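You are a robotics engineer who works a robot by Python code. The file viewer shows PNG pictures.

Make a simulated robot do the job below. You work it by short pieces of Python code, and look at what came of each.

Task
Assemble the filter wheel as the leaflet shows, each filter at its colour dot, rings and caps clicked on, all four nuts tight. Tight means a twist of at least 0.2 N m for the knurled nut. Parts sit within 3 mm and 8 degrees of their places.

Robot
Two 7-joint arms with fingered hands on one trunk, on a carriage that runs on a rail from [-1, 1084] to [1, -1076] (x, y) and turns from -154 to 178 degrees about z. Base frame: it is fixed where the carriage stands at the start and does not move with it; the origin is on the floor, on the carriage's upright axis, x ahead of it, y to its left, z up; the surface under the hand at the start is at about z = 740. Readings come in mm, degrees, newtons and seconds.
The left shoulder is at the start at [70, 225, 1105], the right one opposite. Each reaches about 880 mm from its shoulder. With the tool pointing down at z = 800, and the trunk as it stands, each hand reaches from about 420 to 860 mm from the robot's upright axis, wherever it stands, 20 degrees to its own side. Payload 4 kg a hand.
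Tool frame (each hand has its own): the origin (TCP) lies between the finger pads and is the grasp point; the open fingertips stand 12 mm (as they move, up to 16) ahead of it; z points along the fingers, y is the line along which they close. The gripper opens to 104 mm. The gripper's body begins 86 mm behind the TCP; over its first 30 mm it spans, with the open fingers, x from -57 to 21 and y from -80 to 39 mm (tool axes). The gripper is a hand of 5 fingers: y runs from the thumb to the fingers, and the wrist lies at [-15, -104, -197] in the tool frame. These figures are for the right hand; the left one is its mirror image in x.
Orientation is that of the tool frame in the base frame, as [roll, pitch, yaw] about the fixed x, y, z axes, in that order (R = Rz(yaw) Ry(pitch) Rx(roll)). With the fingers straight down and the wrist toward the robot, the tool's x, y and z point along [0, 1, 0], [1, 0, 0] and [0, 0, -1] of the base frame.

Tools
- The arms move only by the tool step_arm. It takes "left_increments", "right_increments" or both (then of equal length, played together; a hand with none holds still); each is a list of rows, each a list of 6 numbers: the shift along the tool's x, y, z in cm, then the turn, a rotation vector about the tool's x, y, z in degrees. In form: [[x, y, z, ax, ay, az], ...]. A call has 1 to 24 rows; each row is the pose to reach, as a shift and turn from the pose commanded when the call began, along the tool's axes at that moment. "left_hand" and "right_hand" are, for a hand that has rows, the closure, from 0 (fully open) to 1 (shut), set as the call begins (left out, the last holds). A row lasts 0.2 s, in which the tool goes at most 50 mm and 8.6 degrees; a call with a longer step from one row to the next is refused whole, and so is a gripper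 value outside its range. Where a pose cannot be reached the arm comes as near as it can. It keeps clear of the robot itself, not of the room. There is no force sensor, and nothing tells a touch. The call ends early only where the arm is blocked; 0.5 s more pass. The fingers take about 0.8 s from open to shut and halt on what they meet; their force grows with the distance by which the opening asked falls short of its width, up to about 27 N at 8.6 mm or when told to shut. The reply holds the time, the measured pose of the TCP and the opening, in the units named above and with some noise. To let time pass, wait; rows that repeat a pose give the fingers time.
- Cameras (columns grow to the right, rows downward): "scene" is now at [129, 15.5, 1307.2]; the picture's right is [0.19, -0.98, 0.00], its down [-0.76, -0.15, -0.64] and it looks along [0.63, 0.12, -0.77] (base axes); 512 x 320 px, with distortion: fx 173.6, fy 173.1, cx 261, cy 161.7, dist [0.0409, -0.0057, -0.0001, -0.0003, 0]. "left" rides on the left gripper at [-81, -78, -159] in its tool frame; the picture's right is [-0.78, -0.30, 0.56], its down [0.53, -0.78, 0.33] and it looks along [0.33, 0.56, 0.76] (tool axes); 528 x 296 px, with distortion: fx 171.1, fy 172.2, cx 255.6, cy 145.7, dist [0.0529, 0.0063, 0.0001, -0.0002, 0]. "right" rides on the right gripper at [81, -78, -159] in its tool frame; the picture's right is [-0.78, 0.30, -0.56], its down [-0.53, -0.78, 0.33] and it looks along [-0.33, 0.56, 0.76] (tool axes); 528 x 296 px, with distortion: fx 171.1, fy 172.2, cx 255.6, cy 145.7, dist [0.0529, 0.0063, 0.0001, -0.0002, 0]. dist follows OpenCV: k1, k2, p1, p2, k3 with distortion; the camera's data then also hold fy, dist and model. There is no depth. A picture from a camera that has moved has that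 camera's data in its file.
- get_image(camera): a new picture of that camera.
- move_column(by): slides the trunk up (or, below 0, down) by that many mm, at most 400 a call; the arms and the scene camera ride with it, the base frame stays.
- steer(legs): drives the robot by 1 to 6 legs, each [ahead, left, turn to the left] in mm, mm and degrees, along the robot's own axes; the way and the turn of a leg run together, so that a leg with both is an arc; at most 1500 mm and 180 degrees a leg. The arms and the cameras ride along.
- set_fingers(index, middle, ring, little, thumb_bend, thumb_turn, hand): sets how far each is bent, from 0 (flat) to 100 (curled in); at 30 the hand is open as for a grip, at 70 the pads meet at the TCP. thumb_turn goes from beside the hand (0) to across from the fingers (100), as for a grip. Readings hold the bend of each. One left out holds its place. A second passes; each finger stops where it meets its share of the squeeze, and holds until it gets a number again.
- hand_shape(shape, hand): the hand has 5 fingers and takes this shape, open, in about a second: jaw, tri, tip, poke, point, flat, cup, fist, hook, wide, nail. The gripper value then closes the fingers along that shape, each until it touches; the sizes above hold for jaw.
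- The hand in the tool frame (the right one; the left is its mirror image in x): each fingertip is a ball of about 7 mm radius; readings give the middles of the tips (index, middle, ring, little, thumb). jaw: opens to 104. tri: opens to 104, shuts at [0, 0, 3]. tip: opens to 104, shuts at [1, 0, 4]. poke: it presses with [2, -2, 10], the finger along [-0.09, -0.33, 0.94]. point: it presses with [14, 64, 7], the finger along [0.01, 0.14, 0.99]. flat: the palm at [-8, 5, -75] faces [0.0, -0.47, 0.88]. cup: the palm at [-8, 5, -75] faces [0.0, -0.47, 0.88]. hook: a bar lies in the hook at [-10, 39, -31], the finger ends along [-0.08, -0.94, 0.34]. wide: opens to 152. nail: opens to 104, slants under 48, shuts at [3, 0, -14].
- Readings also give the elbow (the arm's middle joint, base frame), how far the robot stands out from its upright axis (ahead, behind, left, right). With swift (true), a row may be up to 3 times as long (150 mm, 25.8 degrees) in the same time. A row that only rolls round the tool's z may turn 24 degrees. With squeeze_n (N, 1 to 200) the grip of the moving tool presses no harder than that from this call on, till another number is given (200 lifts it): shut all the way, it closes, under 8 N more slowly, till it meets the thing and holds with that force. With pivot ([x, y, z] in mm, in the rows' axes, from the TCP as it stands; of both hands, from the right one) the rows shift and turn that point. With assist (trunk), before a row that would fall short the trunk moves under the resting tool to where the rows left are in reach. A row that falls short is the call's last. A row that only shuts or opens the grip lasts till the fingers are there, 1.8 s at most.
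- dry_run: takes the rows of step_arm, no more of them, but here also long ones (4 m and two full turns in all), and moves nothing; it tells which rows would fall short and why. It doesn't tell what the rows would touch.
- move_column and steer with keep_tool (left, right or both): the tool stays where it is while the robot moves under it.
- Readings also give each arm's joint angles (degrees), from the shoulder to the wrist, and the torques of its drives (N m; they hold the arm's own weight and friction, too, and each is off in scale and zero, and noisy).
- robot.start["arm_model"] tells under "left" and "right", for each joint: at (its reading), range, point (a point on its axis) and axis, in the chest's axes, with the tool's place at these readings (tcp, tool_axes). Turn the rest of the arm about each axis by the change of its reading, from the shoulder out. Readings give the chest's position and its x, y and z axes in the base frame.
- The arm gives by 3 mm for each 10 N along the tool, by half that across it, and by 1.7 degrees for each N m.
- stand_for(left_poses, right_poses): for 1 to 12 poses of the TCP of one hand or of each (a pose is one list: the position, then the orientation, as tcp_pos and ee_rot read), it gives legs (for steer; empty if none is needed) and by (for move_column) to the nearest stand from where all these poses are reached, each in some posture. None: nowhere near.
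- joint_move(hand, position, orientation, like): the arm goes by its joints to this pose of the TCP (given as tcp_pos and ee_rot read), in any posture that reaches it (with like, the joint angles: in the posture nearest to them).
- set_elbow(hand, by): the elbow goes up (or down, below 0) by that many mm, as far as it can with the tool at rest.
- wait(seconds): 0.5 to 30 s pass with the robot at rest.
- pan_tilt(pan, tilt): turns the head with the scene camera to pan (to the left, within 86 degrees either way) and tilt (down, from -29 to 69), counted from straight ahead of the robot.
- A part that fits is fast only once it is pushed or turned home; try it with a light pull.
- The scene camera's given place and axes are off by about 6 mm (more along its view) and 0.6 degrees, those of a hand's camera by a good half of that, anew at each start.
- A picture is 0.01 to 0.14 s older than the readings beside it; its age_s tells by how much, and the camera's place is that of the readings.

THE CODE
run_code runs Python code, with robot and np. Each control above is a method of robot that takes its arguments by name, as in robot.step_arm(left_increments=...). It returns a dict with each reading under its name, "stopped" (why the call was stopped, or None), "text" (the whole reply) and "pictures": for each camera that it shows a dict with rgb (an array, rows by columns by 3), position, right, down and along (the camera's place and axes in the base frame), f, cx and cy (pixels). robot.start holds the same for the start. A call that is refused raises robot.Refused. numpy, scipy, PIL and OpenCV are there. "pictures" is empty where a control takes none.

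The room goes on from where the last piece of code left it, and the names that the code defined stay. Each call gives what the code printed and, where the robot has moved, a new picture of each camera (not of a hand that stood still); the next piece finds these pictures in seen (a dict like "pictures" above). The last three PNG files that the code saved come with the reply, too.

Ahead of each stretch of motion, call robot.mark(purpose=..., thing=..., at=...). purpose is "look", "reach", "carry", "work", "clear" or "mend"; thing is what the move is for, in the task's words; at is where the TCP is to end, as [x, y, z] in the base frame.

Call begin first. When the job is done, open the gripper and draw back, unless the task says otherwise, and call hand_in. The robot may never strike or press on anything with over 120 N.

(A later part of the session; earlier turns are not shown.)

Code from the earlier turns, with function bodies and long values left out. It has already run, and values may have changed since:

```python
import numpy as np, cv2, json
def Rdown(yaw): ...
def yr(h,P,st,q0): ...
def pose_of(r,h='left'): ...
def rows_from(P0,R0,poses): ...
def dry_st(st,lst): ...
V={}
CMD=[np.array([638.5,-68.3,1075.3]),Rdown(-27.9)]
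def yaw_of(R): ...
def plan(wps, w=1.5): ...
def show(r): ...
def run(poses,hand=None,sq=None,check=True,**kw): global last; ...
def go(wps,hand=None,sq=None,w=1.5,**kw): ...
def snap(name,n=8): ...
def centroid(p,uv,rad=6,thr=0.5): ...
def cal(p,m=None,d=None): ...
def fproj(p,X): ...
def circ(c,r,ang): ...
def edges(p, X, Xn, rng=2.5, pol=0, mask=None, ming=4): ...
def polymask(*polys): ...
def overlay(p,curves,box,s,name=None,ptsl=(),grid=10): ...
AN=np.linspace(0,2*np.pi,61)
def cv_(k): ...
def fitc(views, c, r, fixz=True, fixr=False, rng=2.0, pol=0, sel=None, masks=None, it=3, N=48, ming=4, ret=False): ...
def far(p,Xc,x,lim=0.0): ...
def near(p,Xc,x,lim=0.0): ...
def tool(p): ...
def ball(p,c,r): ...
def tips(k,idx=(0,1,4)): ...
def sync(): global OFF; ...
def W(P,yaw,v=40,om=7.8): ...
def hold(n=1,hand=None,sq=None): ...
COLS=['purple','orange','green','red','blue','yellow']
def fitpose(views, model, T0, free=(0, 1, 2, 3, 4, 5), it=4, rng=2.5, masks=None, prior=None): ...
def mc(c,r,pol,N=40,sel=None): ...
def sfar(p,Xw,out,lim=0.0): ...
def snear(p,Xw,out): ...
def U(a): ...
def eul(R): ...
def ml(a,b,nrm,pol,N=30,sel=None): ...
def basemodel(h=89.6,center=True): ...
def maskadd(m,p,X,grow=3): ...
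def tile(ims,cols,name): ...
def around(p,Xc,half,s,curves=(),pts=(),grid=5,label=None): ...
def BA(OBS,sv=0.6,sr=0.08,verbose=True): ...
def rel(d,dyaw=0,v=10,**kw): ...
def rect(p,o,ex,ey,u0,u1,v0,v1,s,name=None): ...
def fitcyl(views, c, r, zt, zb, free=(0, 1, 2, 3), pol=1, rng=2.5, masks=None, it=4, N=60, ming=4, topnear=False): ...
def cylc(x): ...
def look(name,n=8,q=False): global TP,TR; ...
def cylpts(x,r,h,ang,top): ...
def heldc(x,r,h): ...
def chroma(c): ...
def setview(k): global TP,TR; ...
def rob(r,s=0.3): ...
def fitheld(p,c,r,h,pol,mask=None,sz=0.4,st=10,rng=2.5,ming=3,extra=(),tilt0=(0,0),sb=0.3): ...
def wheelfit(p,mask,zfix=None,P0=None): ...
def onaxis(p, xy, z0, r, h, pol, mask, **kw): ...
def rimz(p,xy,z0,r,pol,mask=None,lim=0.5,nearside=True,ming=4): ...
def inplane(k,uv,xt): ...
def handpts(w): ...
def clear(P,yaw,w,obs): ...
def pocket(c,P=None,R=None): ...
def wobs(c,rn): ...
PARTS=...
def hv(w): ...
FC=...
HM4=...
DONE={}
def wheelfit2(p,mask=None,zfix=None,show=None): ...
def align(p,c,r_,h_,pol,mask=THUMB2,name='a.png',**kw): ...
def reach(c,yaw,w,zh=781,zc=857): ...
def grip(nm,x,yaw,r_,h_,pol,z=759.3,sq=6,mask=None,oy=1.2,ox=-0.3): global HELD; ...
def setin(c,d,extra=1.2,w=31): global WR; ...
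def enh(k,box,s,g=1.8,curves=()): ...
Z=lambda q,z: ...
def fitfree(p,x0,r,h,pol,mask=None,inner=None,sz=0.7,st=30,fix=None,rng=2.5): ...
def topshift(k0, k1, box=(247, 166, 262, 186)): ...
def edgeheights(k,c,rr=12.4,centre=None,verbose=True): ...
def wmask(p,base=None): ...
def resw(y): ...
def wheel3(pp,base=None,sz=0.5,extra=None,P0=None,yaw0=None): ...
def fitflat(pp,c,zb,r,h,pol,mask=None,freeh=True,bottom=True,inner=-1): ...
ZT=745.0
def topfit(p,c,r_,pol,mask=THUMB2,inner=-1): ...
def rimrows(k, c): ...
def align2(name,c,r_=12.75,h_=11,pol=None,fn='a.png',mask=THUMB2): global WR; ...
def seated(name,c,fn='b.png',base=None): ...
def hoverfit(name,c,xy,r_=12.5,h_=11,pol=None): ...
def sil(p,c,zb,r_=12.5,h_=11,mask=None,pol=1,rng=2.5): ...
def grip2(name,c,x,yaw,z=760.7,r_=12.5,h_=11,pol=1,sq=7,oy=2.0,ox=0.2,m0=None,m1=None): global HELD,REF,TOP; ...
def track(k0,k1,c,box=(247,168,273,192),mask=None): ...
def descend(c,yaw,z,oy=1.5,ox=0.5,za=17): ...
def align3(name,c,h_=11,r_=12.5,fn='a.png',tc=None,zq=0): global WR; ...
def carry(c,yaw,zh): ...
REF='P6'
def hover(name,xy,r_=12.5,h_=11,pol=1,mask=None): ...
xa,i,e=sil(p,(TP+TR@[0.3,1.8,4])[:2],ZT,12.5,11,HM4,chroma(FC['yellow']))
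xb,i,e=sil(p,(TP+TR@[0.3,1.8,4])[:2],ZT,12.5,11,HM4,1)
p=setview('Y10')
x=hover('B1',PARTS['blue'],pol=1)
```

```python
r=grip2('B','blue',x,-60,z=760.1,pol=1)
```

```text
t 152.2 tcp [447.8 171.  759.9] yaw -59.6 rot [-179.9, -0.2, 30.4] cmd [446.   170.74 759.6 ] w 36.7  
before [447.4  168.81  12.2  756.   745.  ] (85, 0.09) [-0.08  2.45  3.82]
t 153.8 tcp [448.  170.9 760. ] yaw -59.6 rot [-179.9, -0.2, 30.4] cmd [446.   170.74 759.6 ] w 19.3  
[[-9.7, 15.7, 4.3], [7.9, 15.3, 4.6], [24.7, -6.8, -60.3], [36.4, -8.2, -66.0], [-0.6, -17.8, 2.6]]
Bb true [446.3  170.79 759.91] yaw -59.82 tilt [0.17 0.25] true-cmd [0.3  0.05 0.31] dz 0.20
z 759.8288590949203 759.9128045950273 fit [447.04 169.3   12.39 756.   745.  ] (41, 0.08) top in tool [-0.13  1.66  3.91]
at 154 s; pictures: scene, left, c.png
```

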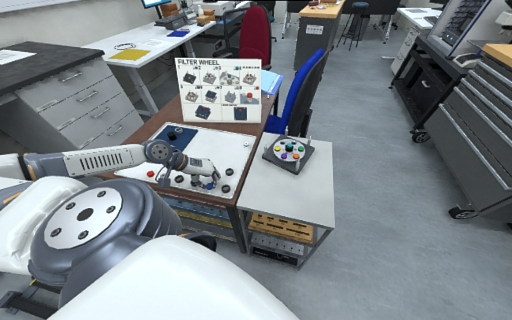

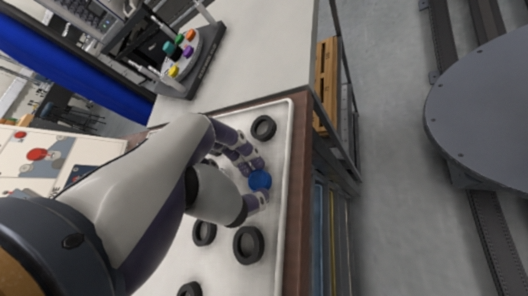

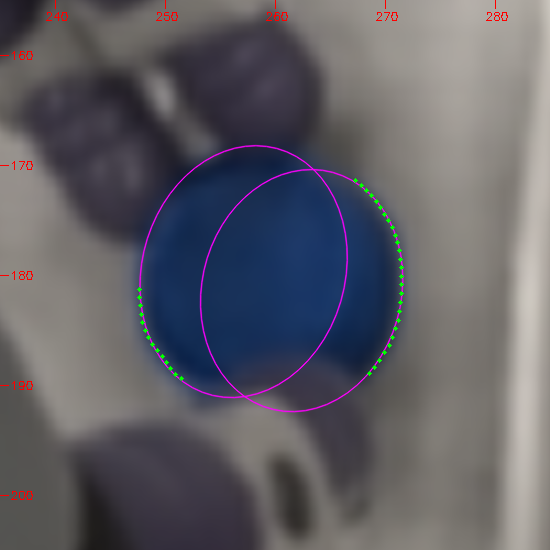

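```python
q=pocket('blue');print(q,[(yw,clear(np.r_[q[:2],783.5]-Rdown(yw)@[0,1.7,0],yw,32,wobs('blue',12.5))) for yw in (-60,-45,-30)])
OFF=np.array([0.2,-0.4,0])
robot.mark(purpose='carry',thing='blue filter',at=[q[0],q[1],783.5])
carry(q,-45,789)
d=align3('B6','blue')
```

```text
[737.49 -65.55 770.7 ] [(-60, (np.float64(3.685752057306659), 'red')), (-45, (np.float64(5.822189755698484), 'red')), (-30, (np.float64(-0.06505497342448585), 'FL'))]
t 157.3 tcp [737.3 -64.7 789. ] yaw -45.3 rot [-179.8, -0.1, 44.7] cmd [736.21 -63.88 789.  ] w 19.3  
B6 true [736.34 -63.11 788.67] yaw -45.28 tilt [-0.    0.26] true-cmd [ 0.13  0.78 -0.33] dz 0.76
shift px [-0.06  0.33] wheel [ 699.59 -100.32  770.82] 162.58 (270, 0.116) 
 pocket-bottom [ 0.68 -0.99 -2.94] in tool [-0.23  1.19  2.94]
at 157 s; pictures: scene, left, a.png
```

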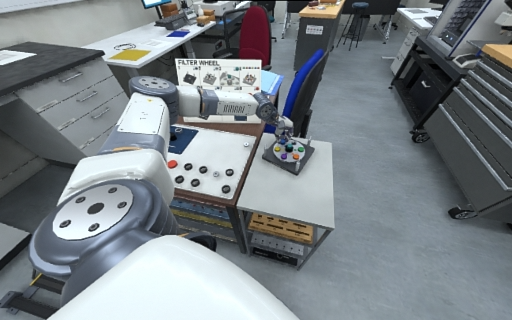

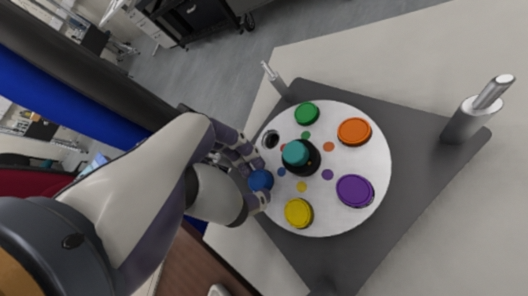

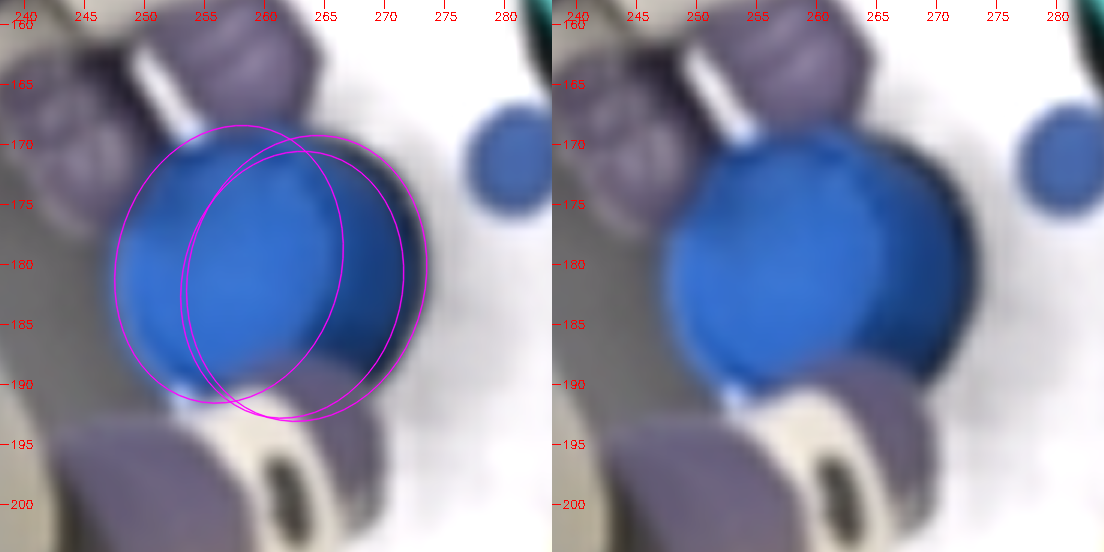

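```python
s=CMD[0].copy();R_=CMD[1];dd=np.r_[d[:2]*0.9,0]
run([(s+dd+[0,0,-0.7],R_),(s+dd+[0,0,-1.8],R_)])
d=align3('B7','blue')
```

```text
t 158.0 tcp [737.5 -66.  787. ] yaw -45.2 rot [-179.8, -0.2, 44.8] cmd [736.82 -64.77 787.2 ] w 19.3  
B7 true [735.87 -65.01 786.57] yaw -45.23 tilt [-0.02  0.26] true-cmd [-0.94 -0.24 -0.63] dz 1.00
shift px [-0.    0.23] wheel [ 698.53 -100.63  770.53] 162.66 (274, 0.091) 
 pocket-bottom [ 0.07  0.78 -1.13] in tool [ 0.59 -0.5   1.13]
at 158 s; pictures: scene, a.png
```

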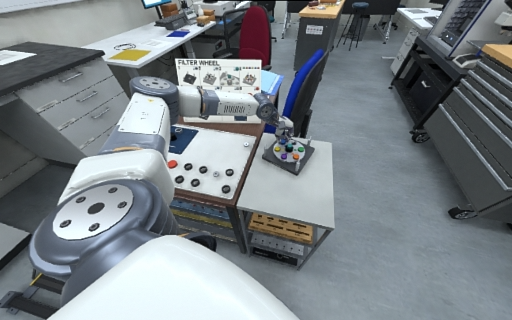

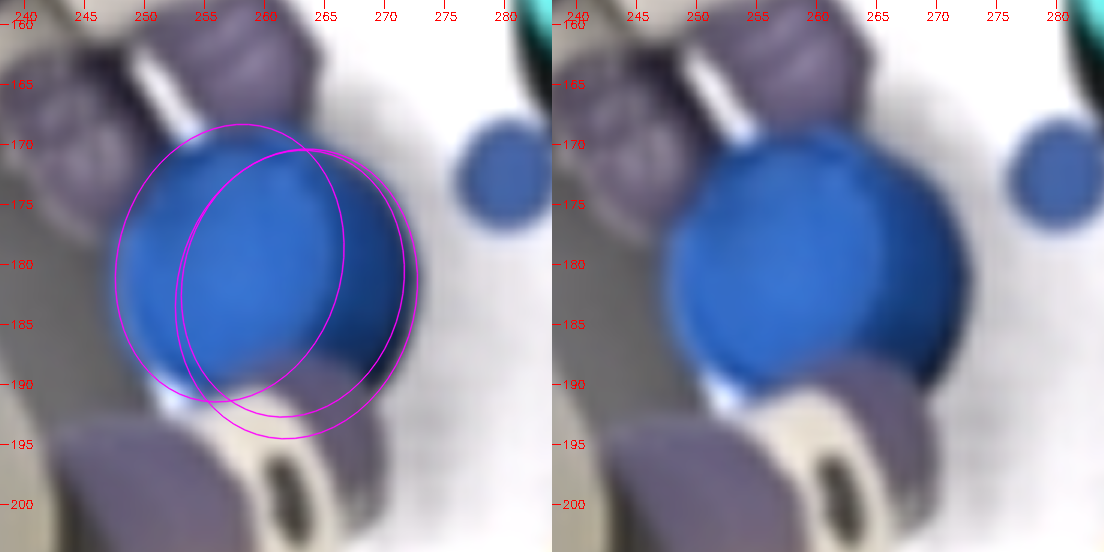

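```python
s=CMD[0].copy();R_=CMD[1];dd=np.r_[d[:2]*0.8,0]
run([(s+dd+[0,0,-0.3],R_),(s+dd+[0,0,-1.8],R_),(s+dd+[0,0,-3.4],R_)])
d=align3('B8','blue')
```

```text
t 158.7 tcp [736.5 -65.2 784.9] yaw -45.2 rot [-179.8, -0.1, 44.8] cmd [736.87 -64.15 783.8 ] w 19.3  
B8 true [736.72 -64.59 784.77] yaw -45.31 tilt [0.03 0.22] true-cmd [-0.15 -0.44  0.97] dz 0.30
shift px [0.   0.16] wheel [ 699.4  -101.38  771.39] 162.51 (269, 0.114) 
 pocket-bottom [ 0.15 -0.41  1.53] in tool [-0.18  0.4  -1.53]
at 159 s; pictures: scene, left, a.png
```

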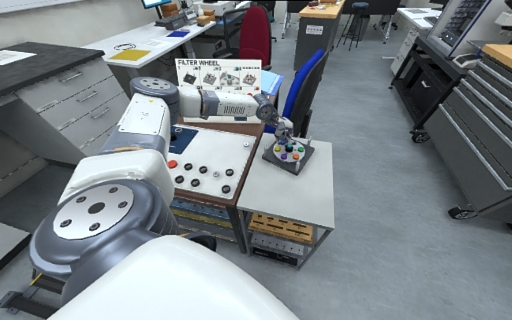

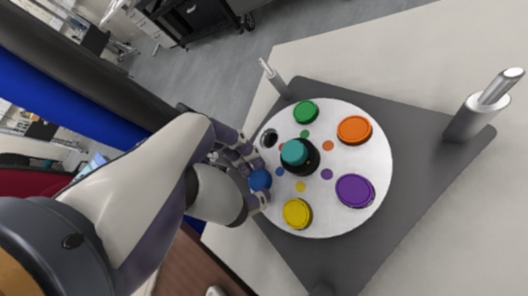

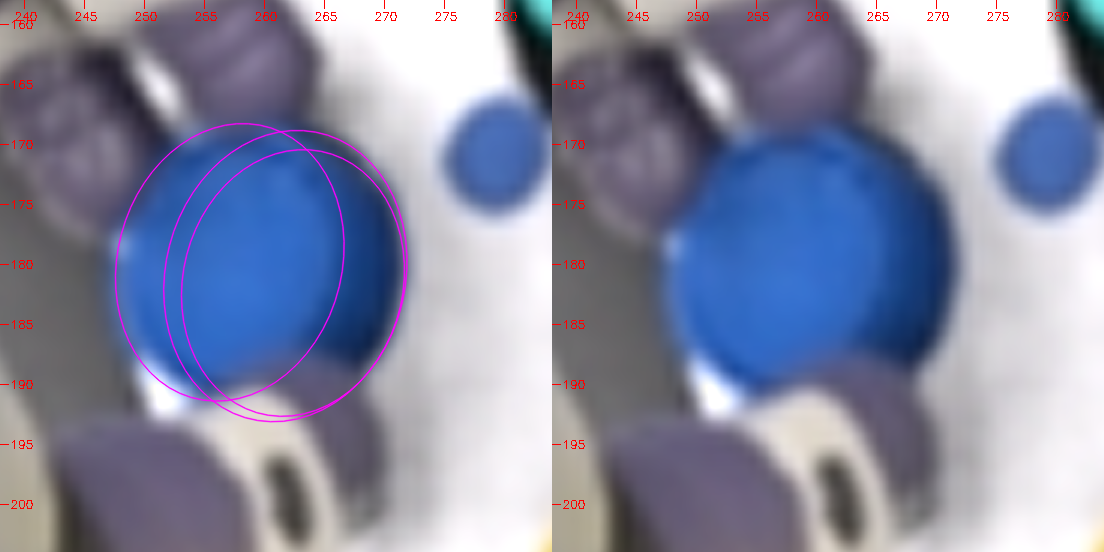

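```python
s=CMD[0].copy();R_=CMD[1]
run([(s+[0.05,-0.1,-1.1],R_)],check=False)
d=align3('B9','blue')
sh=track(REF,'B9','blue')
if np.abs(sh).max()<0.6 and d[2]>1.7 and np.linalg.norm(d[:2])<0.8:
    robot.mark(purpose='clear',thing='blue filter',at=list(CMD[0]+[0,0,1.5]))
    run([(CMD[0]+[0,0,1.5],CMD[1])]*2,hand=hv(31),sq=200,check=False)
    WR=seated('B10','blue')
```

```text
t 159.1 tcp [736.6 -65.2 784.6] yaw -45.2 rot [-179.8, -0.2, 44.8] cmd [736.92 -64.25 782.7 ] w 19.3  
B9 true [736.79 -64.61 784.48] yaw -45.31 tilt [0.05 0.21] true-cmd [-0.13 -0.36  1.78] dz 0.27
shift px [0.04 0.04] wheel [ 699.37 -101.12  771.67] 162.41 (268, 0.137) 
 pocket-bottom [ 0.1  -0.06  2.09] in tool [ 0.03  0.11 -2.09]
t 159.9 tcp [736.2 -65.1 784.7] yaw -45.3 rot [-179.8, -0.1, 44.7] cmd [736.92 -64.25 784.2 ] w 31.3  
B10 true [736.41 -64.45 784.61] yaw -45.32 tilt [-0.01  0.24] true-cmd [-0.51 -0.2   0.41] dz 0.22
blue far top 7.0 near top 10.0 wheel yaw 162.5
at 160 s; pictures: scene, left, a.png, b.png
```

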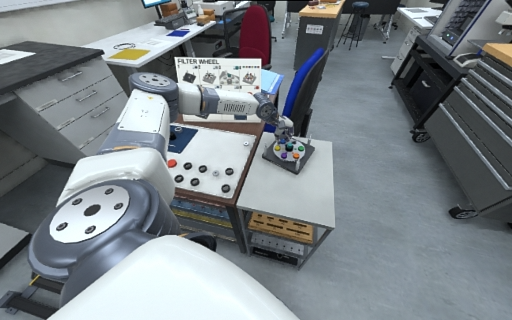

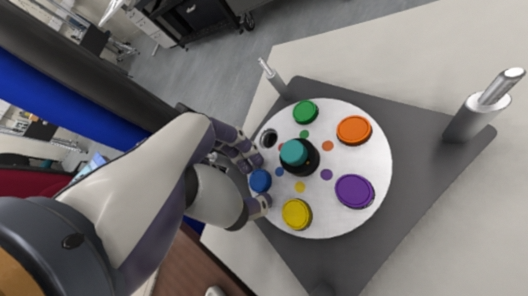

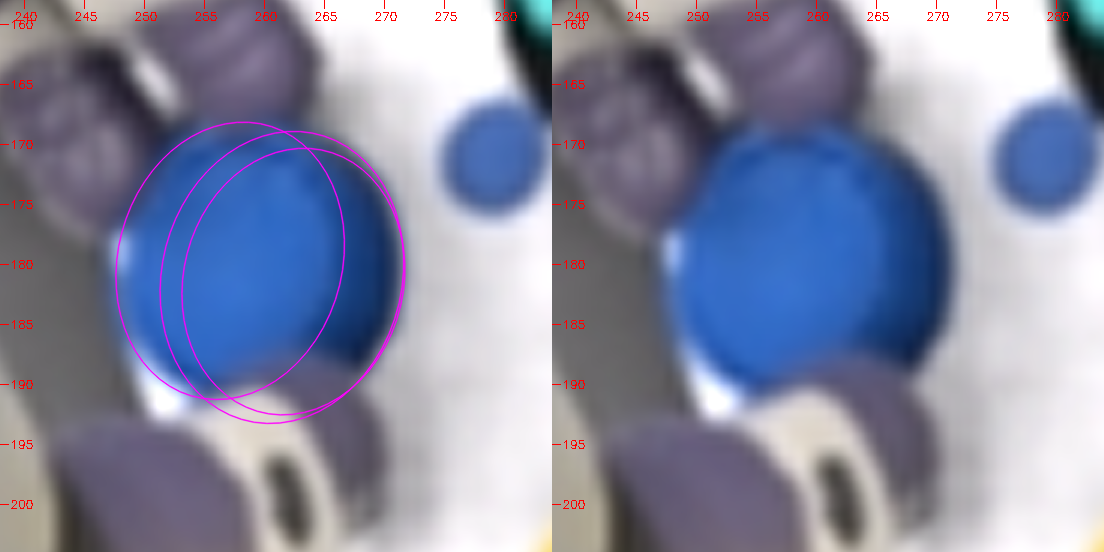

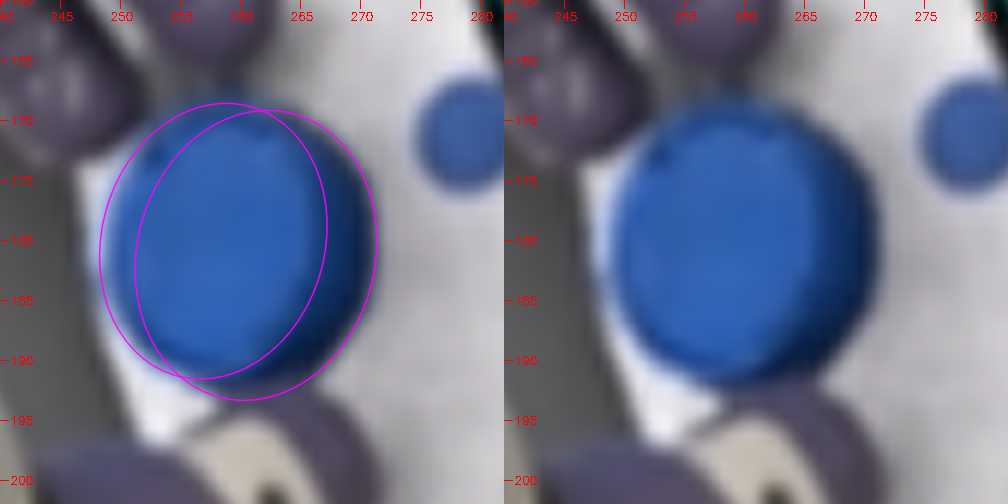

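```python
DONE['blue']=(12.5,8.5)
print(clear(TP,-45,34,wobs('blue',12.5)))
q=pocket('red');print(q,[(yw,clear(np.r_[q[:2],783.5]-Rdown(yw)@[0,1.7,0],yw,32,wobs('red',12.5))) for yw in (-70,-60,-55,-45,0,10,20,30)])
OFF=np.array([0,0,0.3])
robot.mark(purpose='reach',thing='red filter',at=[447.2,424.3,760])
reach(PARTS['red'],-55,34)
x=hover('R1',PARTS['red'],pol=1)
```

```text
(np.float64(5.6833225443658435), 'red')
[ 748.69 -116.39  770.7 ] [(-70, (np.float64(3.901405741535802), 'blue')), (-60, (np.float64(5.9032286069146345), 'blue')), (-55, (np.float64(7.404890310389106), 'blue')), (-45, (np.float64(3.6468319662549895), 'hub')), (0, (np.float64(0.17281935003027726), 'hub')), (10, (np.float64(3.6399352565021967), 'hub')), (20, (np.float64(7.410569298284869), 'green')), (30, (np.float64(4.723084962935133), 'green'))]
t 164.3 tcp [445.6 423.8 780. ] yaw -54.9 rot [180.0, -0.1, 35.1] cmd [446.45 425.36 780.7 ] w 35.2  
R1 true [447.61 425.77 779.78] yaw -55.00 tilt [0.04 0.07] true-cmd [ 1.16  0.4  -0.92] dz 0.52
hover [447.53 425.07  12.18 756.   745.  ] (85, 0.06) [-0.5   0.54 23.78]
at 164 s; pictures: scene, left, b.png
```

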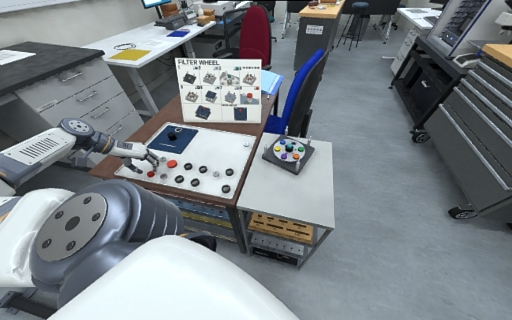

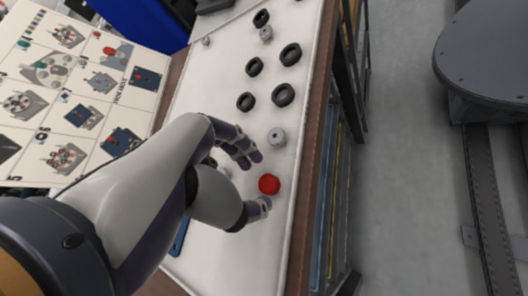

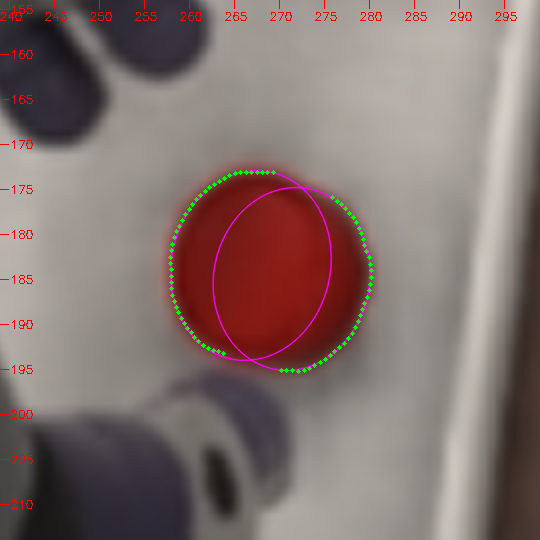

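```python
r=grip2('R','red',x,-55,z=760.1,pol=1,oy=1.8)
```

```text
t 165.3 tcp [445.  424.9 759.3] yaw -54.9 rot [-179.9, -0.2, 35.1] cmd [445.18 426.03 759.6 ] w 35.2  
before [445.77 424.35  12.03 756.   745.  ] (84, 0.07) [-0.19  1.69  3.02]
t 166.9 tcp [444.9 424.8 759.6] yaw -54.9 rot [-179.9, -0.2, 35.1] cmd [445.18 426.03 759.6 ] w 19.0  
[[-9.5, 16.0, 4.5], [9.5, 16.2, 4.3], [24.9, -7.3, -59.7], [35.8, -8.0, -66.0], [-0.6, -17.8, 3.5]]
Rb true [444.83 425.79 759.31] yaw -54.93 tilt [0.08 0.07] true-cmd [-0.35 -0.24 -0.29] dz 0.68
z 759.0239130627151 759.309602461139 fit [446.3  424.93  12.12 756.   745.  ] (39, 0.06) top in tool [0.7  1.56 3.31]
at 167 s; pictures: scene, left, c.png
```

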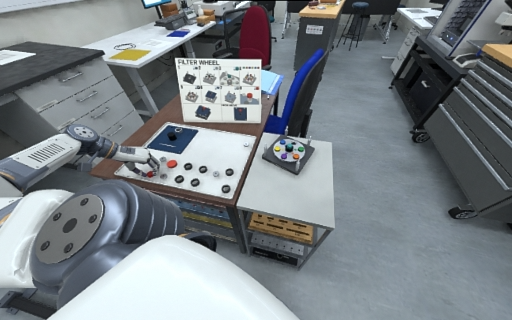

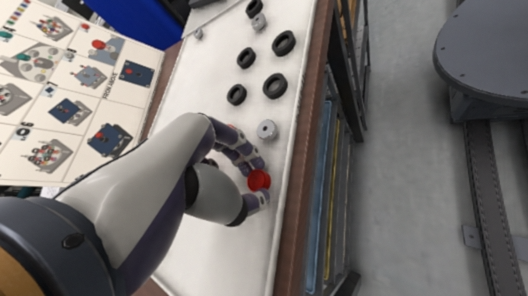

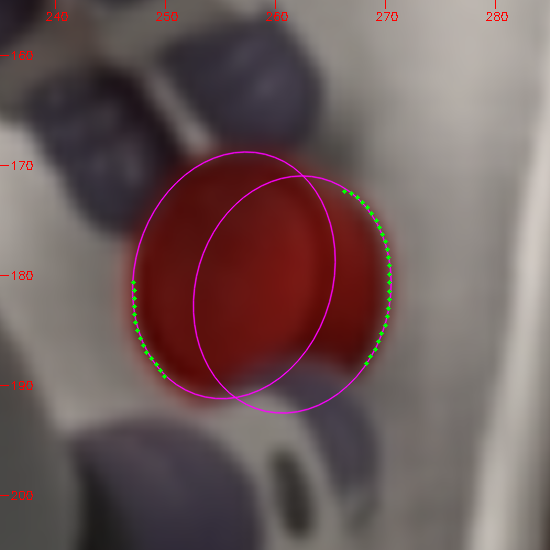

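```python
q=pocket('red')
OFF=np.array([0.2,-0.4,0])
robot.mark(purpose='carry',thing='red filter',at=[q[0],q[1],783.5])
carry(q,-55,788)
d=align3('R6','red')
```

```text
t 171.7 tcp [ 747.4 -115.4  788.7] yaw -54.9 rot [-179.9, -0.2, 35.1] cmd [ 747.02 -115.12  788.  ] w 17.8  
R6 true [ 747.38 -116.39  788.7 ] yaw -54.99 tilt [0.07 0.05] true-cmd [ 0.36 -1.27  0.7 ] dz -0.01
shift px [0.11 0.45] wheel [ 699.18 -101.79  771.33] 162.50 (233, 0.161) 
 pocket-bottom [ 0.38 -0.69 -3.06] in tool [-0.1   0.78  3.06]
at 172 s; pictures: scene, left, a.png
```

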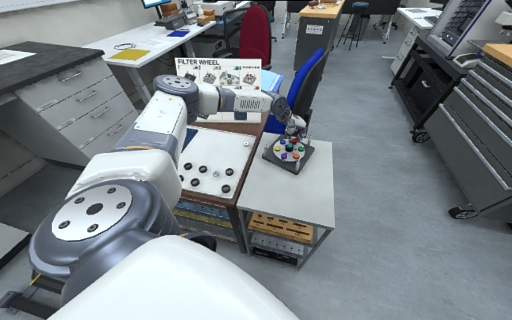

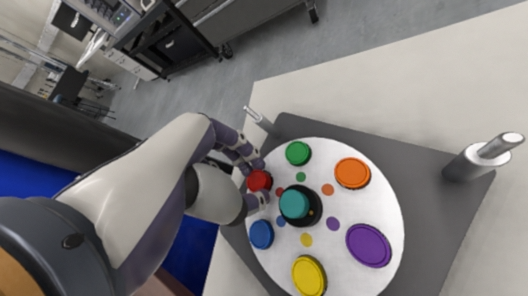

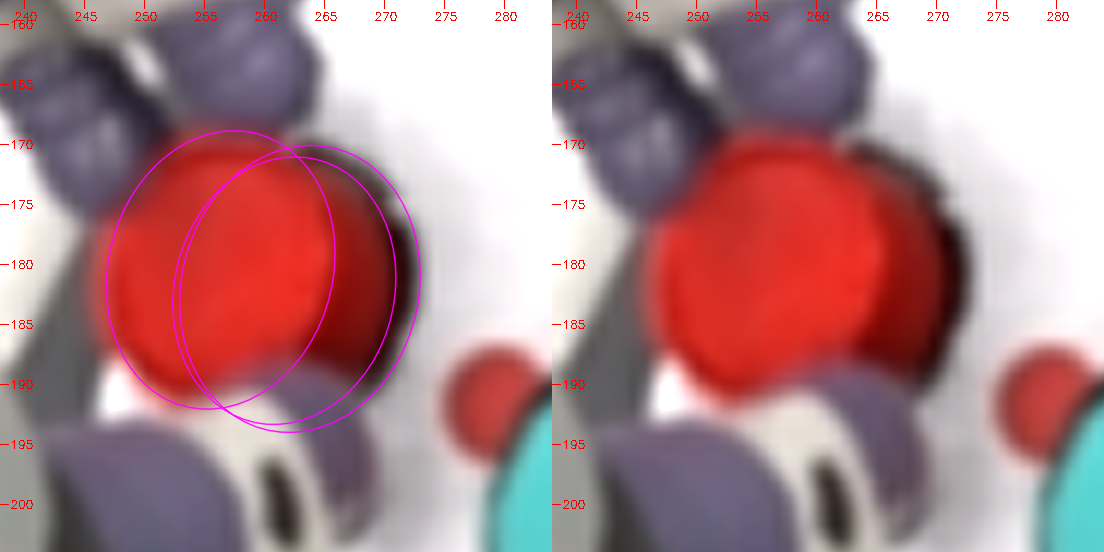

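```python
tile([enh('Rb',(238,158,284,204),12,2.3),enh('R6',(238,158,284,204),12,1.2),enh('Y6',(238,158,284,204),12,1.2),enh('B6',(238,158,284,204),12,1.5)],2,'a.png')
for k in ['Rb','R6','Yb','Y6','Bb','B6']:print(k,np.round(np.array(V[k]['read']['left_fingertips'])[[0,1,4]],1).tolist())
```

```text
Rb [[-9.5, 16.0, 4.5], [9.5, 16.2, 4.3], [-0.6, -17.8, 3.5]]
R6 [[-8.7, 15.7, 4.0], [9.5, 16.2, 4.3], [-0.3, -19.3, 3.2]]
Yb [[-9.4, 15.1, 4.4], [9.1, 15.1, 4.6], [0.3, -17.7, 3.4]]
Y6 [[-9.4, 15.1, 4.4], [9.1, 15.1, 4.6], [0.3, -17.7, 3.4]]
Bb [[-9.7, 15.7, 4.3], [7.9, 15.3, 4.6], [-0.6, -17.8, 2.6]]
B6 [[-8.8, 15.4, 3.9], [7.9, 15.3, 4.6], [-1.1, -17.5, 3.1]]
at 172 s; pictures: a.png
```

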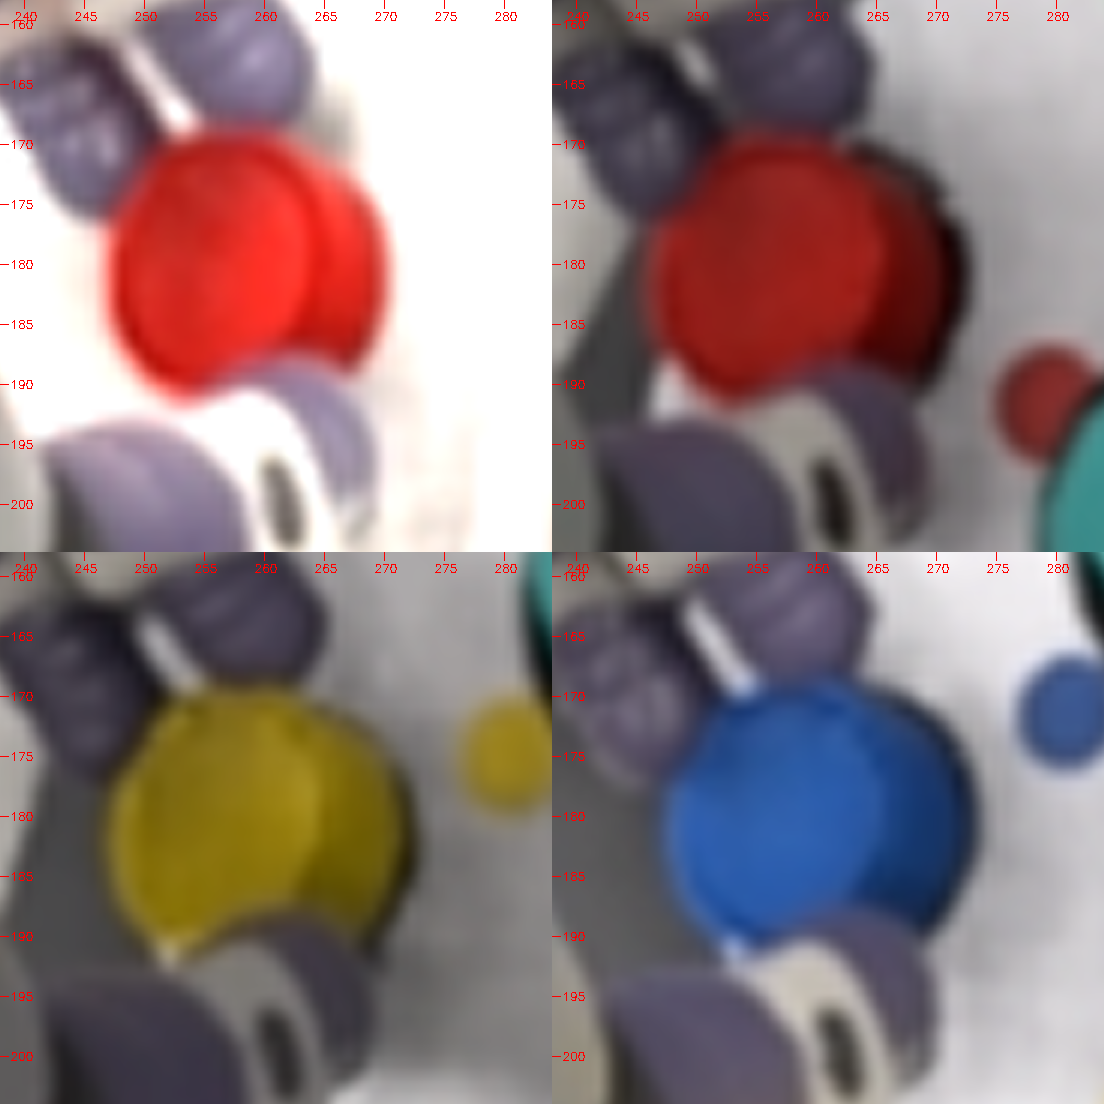

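```python
s=CMD[0].copy();R_=CMD[1];dd=np.r_[d[:2]*0.7,0]
run([(s+dd+[0,0,-0.7],R_),(s+dd+[0,0,-1.9],R_)])
d=align3('R7','red')
```

```text
t 172.3 tcp [ 747.5 -115.8  786.2] yaw -54.9 rot [-179.9, -0.2, 35.1] cmd [ 747.28 -115.6   786.1 ] w 17.8  
R7 true [ 747.91 -116.24  786.15] yaw -55.03 tilt [0.08 0.09] true-cmd [ 0.63 -0.64  0.05] dz 0.12
shift px [0.2  0.46] wheel [ 699.74 -101.58  770.67] 162.32 (227, 0.155) 
 pocket-bottom [ 0.48 -0.78 -1.17] in tool [-0.05  0.91  1.17]
at 172 s; pictures: scene, a.png
```

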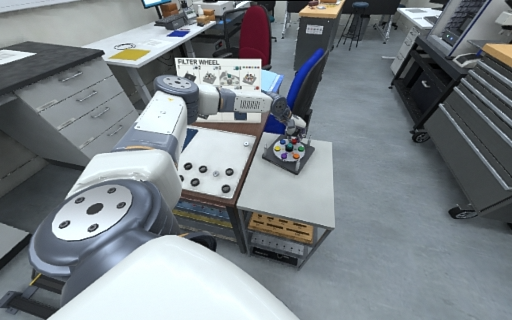

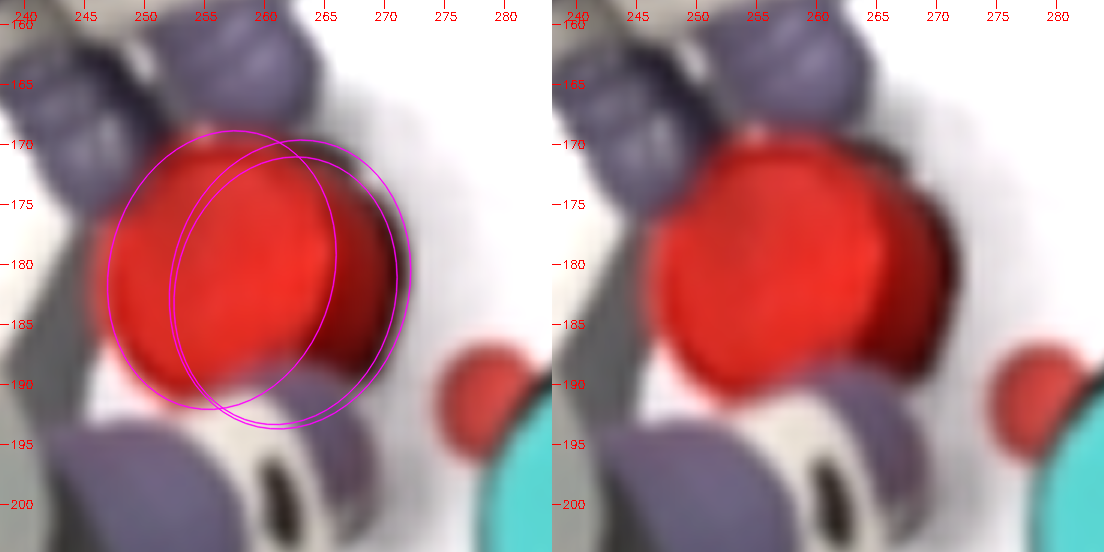

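```python
s=CMD[0].copy();R_=CMD[1];dd=np.r_[d[:2]*0.9,0]
run([(s+dd+[0,0,-0.2],R_),(s+dd+[0,0,-1.6],R_),(s+dd+[0,0,-3.2],R_)])
d=align3('R8','red')
```

```text
t 173.4 tcp [ 748.1 -116.4  784.3] yaw -54.9 rot [-179.9, -0.2, 35.1] cmd [ 747.71 -116.3   782.9 ] w 17.7  
R8 true [ 747.21 -115.74  784.26] yaw -54.99 tilt [0.01 0.14] true-cmd [-0.5   0.56  1.36] dz 0.09
shift px [0.45 0.45] wheel [ 698.75 -100.11  771.12] 162.66 (204, 0.162) 
 pocket-bottom [0.6  0.55 1.17] in tool [ 0.81 -0.1  -1.17]
at 173 s; pictures: scene, a.png
```

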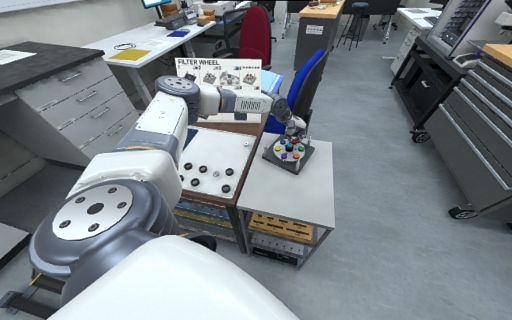

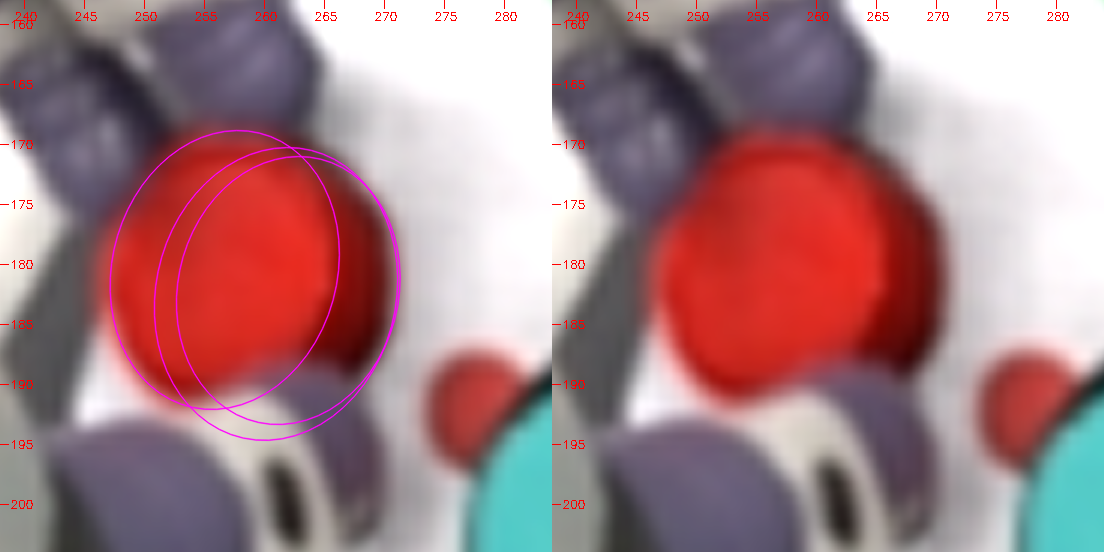

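```python
s=CMD[0].copy();R_=CMD[1];dd=np.r_[d[:2]*0.7,0]
run([(s+dd+[0,0,-0.9],R_)],check=False)
d=align3('R9','red')
```

```text
t 173.8 tcp [ 748.  -116.4  784.1] yaw -54.9 rot [-179.9, -0.2, 35.1] cmd [ 748.14 -115.92  782.  ] w 18.3  
R9 true [ 747.08 -115.67  784.05] yaw -54.99 tilt [-0.01  0.16] true-cmd [-1.06  0.25  2.05] dz 0.11
shift px [0.42 0.63] wheel [ 698.63 -100.22  771.15] 162.50 (208, 0.153) 
 pocket-bottom [0.57 0.03 1.42] in tool [ 0.49  0.3  -1.42]
at 174 s; pictures: scene, a.png
```

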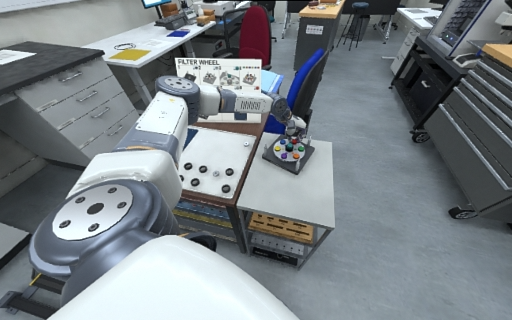

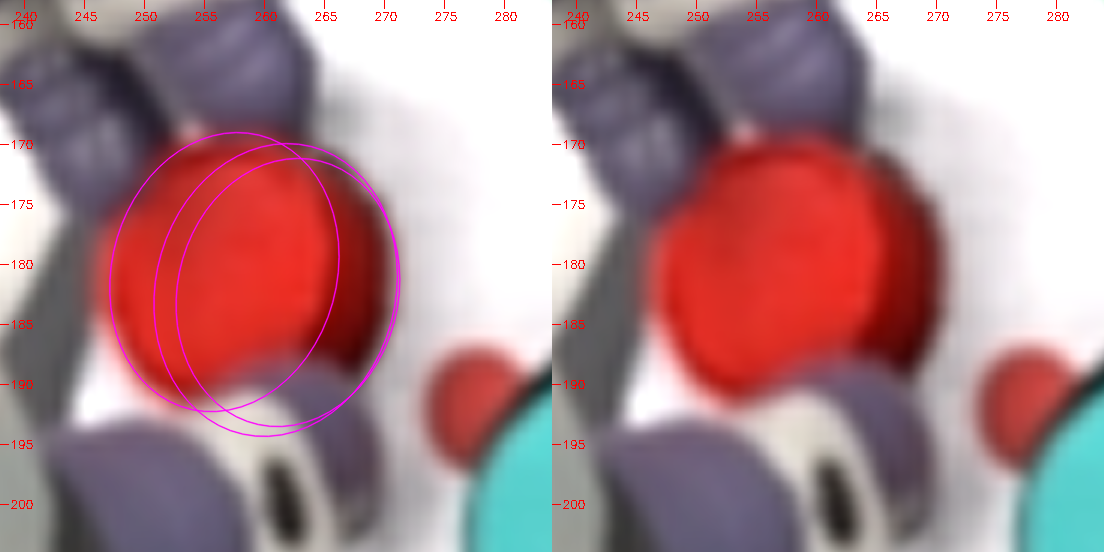

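```python
robot.mark(purpose='clear',thing='red filter',at=list(CMD[0]+[0,0,2]))
run([(CMD[0]+[0,0,2],CMD[1])]*2,hand=hv(31),sq=200,check=False)
WR=seated('R10','red')
```

```text
t 174.7 tcp [ 747.9 -116.3  784.2] yaw -54.9 rot [-179.9, -0.2, 35.1] cmd [ 748.14 -115.92  784.  ] w 31.7  
R10 true [ 747.03 -115.64  784.17] yaw -55.00 tilt [0.02 0.14] true-cmd [-1.1   0.28  0.17] dz 0.08
red far top 8.5 near top 7.4 wheel yaw 162.7
at 175 s; pictures: scene, left, b.png
```

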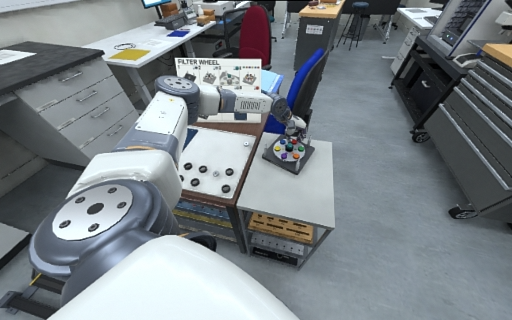

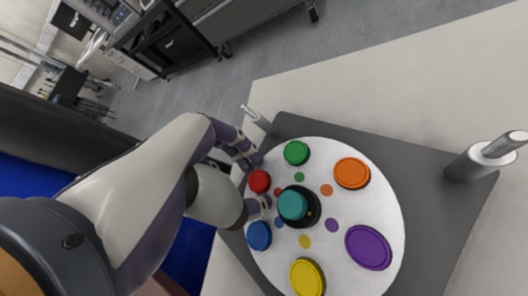

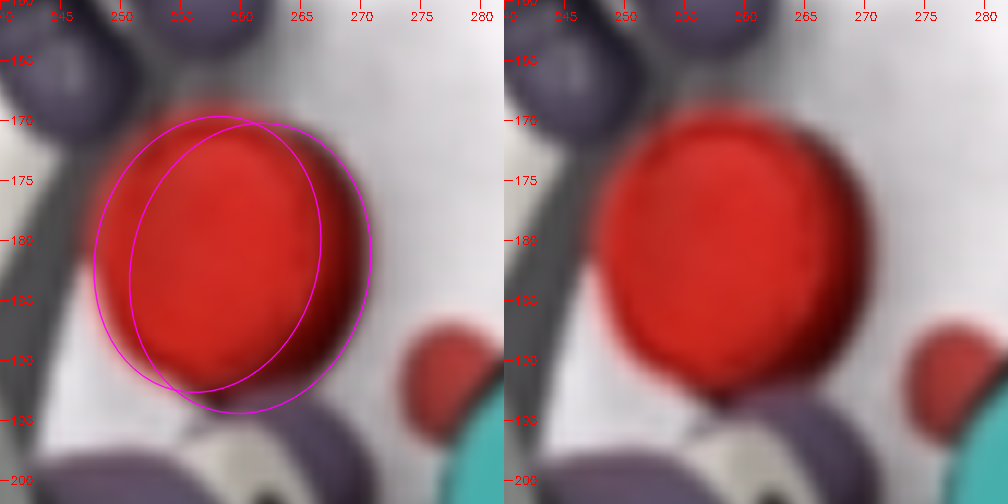

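```python
DONE['red']=(12.5,8.5)
for c in COLS:
    q=pocket(c);row=[]
    for yw in range(-80,95,5):
        cl=clear(np.r_[q[:2],785]-Rdown(yw)@[0,1.2,0],yw,38,wobs(c,16.3))
        if cl[0]>-0.5:row.append('%d:%.1f%s'%(yw,cl[0],cl[1][:2]))
    print(c,q,row)
p=setview('R1')
tile([around(p,np.r_[PARTS[k],750],22,12,label=k) for k in ['ring3','ring4']]+[around(setview('B1'),np.r_[PARTS[k],750],22,12,label=k) for k in ['ring3','ring2']],2,'a.png');p=setview('R10')
```

```text
purple [649.07 -85.14 770.7 ] ['-80:1.1or', '-75:1.2or', '-70:0.1or', '-65:-0.5or', '-55:-0.4or', '20:-0.3ye', '30:-0.5ye', '35:0.1ye', '40:1.1ye', '45:1.2ye', '50:0.1ye', '55:-0.5ye', '65:-0.4ye', '70:0.3ye', '75:1.4ye', '80:2.5or', '85:0.8or', '90:-0.5or']
orange [ 660.51 -136.07  770.7 ] ['-60:0.7pu', '-55:2.4pu', '-50:1.5gr', '-45:0.4gr', '-40:-0.3gr', '-30:-0.5gr', '-25:0.1gr', '-20:1.1gr', '-15:1.2gr', '-10:0.1gr', '-5:-0.5gr', '5:-0.4gr', '80:-0.3pu', '90:-0.5pu']
green [ 710.34 -151.63  770.7 ] ['0:0.7or', '5:2.4or', '10:1.5re', '15:0.4re', '20:-0.3re', '30:-0.5re', '35:0.1re', '40:1.1re', '45:1.2re', '50:0.1re', '55:-0.5re', '65:-0.4re']
red [ 748.73 -116.26  770.7 ] ['-60:0.7bl', '-55:2.4bl', '-50:4.3bl', '-45:2.7hu', '-40:0.5hu', '5:0.4hu', '10:2.5hu', '15:4.4gr', '20:2.5gr', '25:0.8gr', '30:-0.5gr', '60:0.7gr', '65:2.4gr', '70:1.5bl', '75:0.4bl', '80:-0.3bl', '90:-0.5bl']
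blue [737.29 -65.33 770.7 ] ['-80:1.1re', '-75:1.2re', '-70:0.1re', '-65:-0.5re', '-55:-0.4re', '-50:0.3re', '-45:1.4re', '-40:2.5ye', '-35:0.8ye', '20:0.5hu', '65:0.4hu', '70:2.5hu', '75:4.4re', '80:2.5re', '85:0.8re', '90:-0.5re']
yellow [687.46 -49.77 770.7 ] ['-40:-0.3bl', '-30:-0.5bl', '-25:0.1bl', '-20:1.1bl', '-15:1.2bl', '-10:0.1bl', '-5:-0.5bl', '5:-0.4bl', '10:0.3bl', '15:1.4bl', '20:2.5pu', '25:0.8pu', '30:-0.5pu', '60:0.7pu', '65:2.4pu', '70:4.3pu', '75:2.7hu', '80:0.5hu']
at 175 s; pictures: a.png
```

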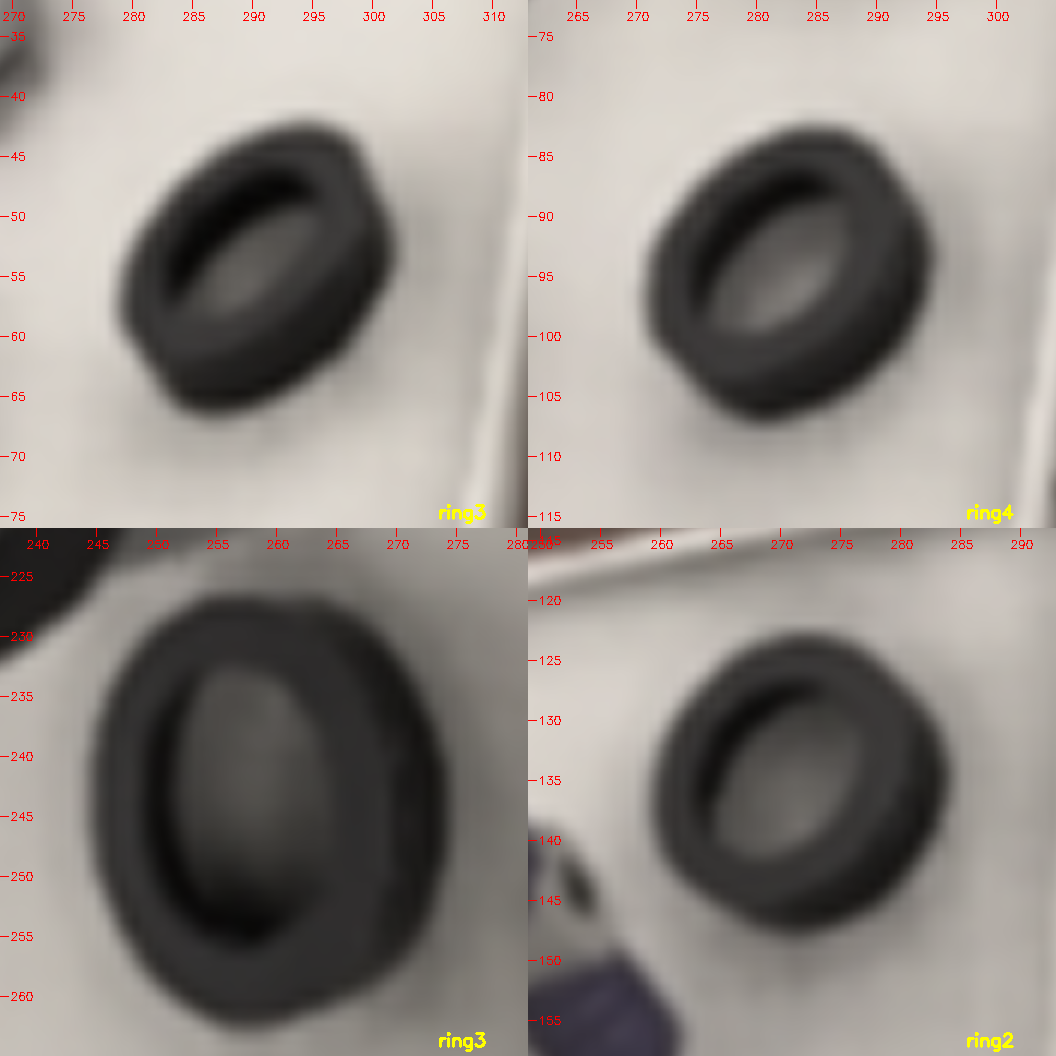

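```python
print(clear(TP,-55,41,wobs('red',12.5)))
OFF=np.array([0,0,0.3])
robot.mark(purpose='reach',thing='first ring',at=[531,121,760])
reach(PARTS['ring1'],0,41)
x=hover('r1',PARTS['ring1'],16.3,10.5,1)
```

```text
(np.float64(5.438779719097683), 'blue')
t 177.9 tcp [530.3 118.9 780.5] yaw -0.0 rot [179.7, 0.0, 90.0] cmd [529.9 121.  780.7] w 41.7  
r1 true [530.37 119.83 780.45] yaw -0.09 tilt [ 0.27 -0.09] true-cmd [ 0.47 -1.17 -0.25] dz 0.11
hover [531.23 120.34  15.87 755.5  745.  ] (74, 0.05) [ 0.56  0.74 24.95]
at 178 s; pictures: scene, left, b.png
```

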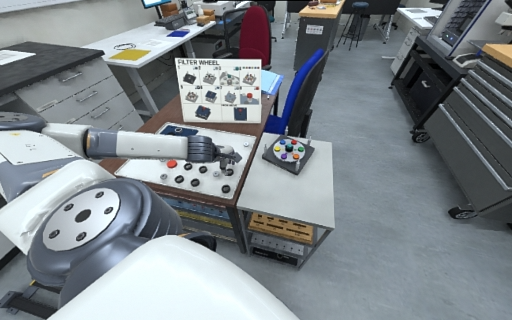

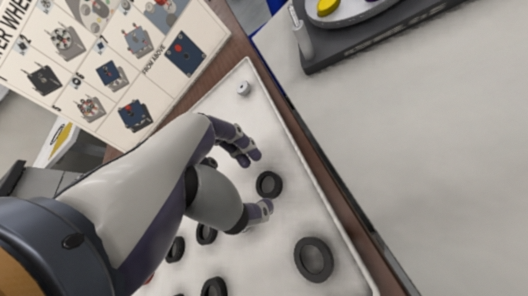

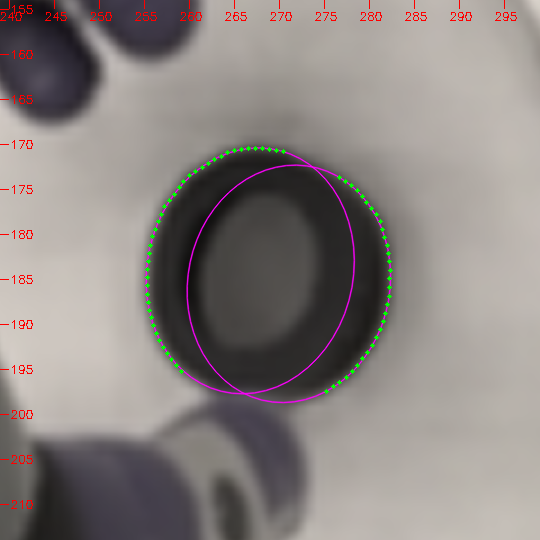

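```python
p=setview('r1')
for k,xy in [('r1','ring2'),('r1','ring1'),('B1','ring2'),('B1','ring3'),('Bb','ring2'),('Bb','ring3'),('Ba','ring3'),('Rb','ring4')]:
    pp=cal(V[k]);xx,i,e=fitcyl([pp],PARTS[xy],16,755,745,free=(0,1,2,3),pol=1,masks=[HM4],rng=3,N=90,ming=6);print(k,xy,xx,i)
q=dict(p);q['rgb']=np.clip(p['rgb']*2.0,0,255).astype(np.uint8)
xx,i,e=fitcyl([p],PARTS['ring2'],16,755,745,free=(0,1,2,3),pol=1,masks=[HM4],rng=3,N=90,ming=6)
tile([around(q,np.r_[xx[:2],750],28,10,cylc(xx)+[circ((xx[0],xx[1],xx[3]),10.5,AN)]),around(q,np.r_[xx[:2],750],28,10)],2,'a.png')
```

```text
r1 ring2 [451.64 104.59  16.24 754.98 745.  ] (86, 0.07)
r1 ring1 [531.28 120.42  15.94 755.24 745.  ] (74, 0.04)
B1 ring2 [449.9  105.09  15.96 755.26 745.  ] (86, 0.05)
B1 ring3 [451.01 232.7   16.12 755.39 745.  ] (83, 0.06)
Bb ring2 [451.93 104.47  16.02 755.46 745.  ] (79, 0.06)
Bb ring3 [451.9  232.49  16.16 755.32 745.  ] (66, 0.05)
Ba ring3 [451.68 232.44  16.23 754.98 745.  ] (65, 0.04)
Rb ring4 [451.35 300.36  15.97 755.36 745.  ] (86, 0.04)
at 178 s; pictures: a.png
```

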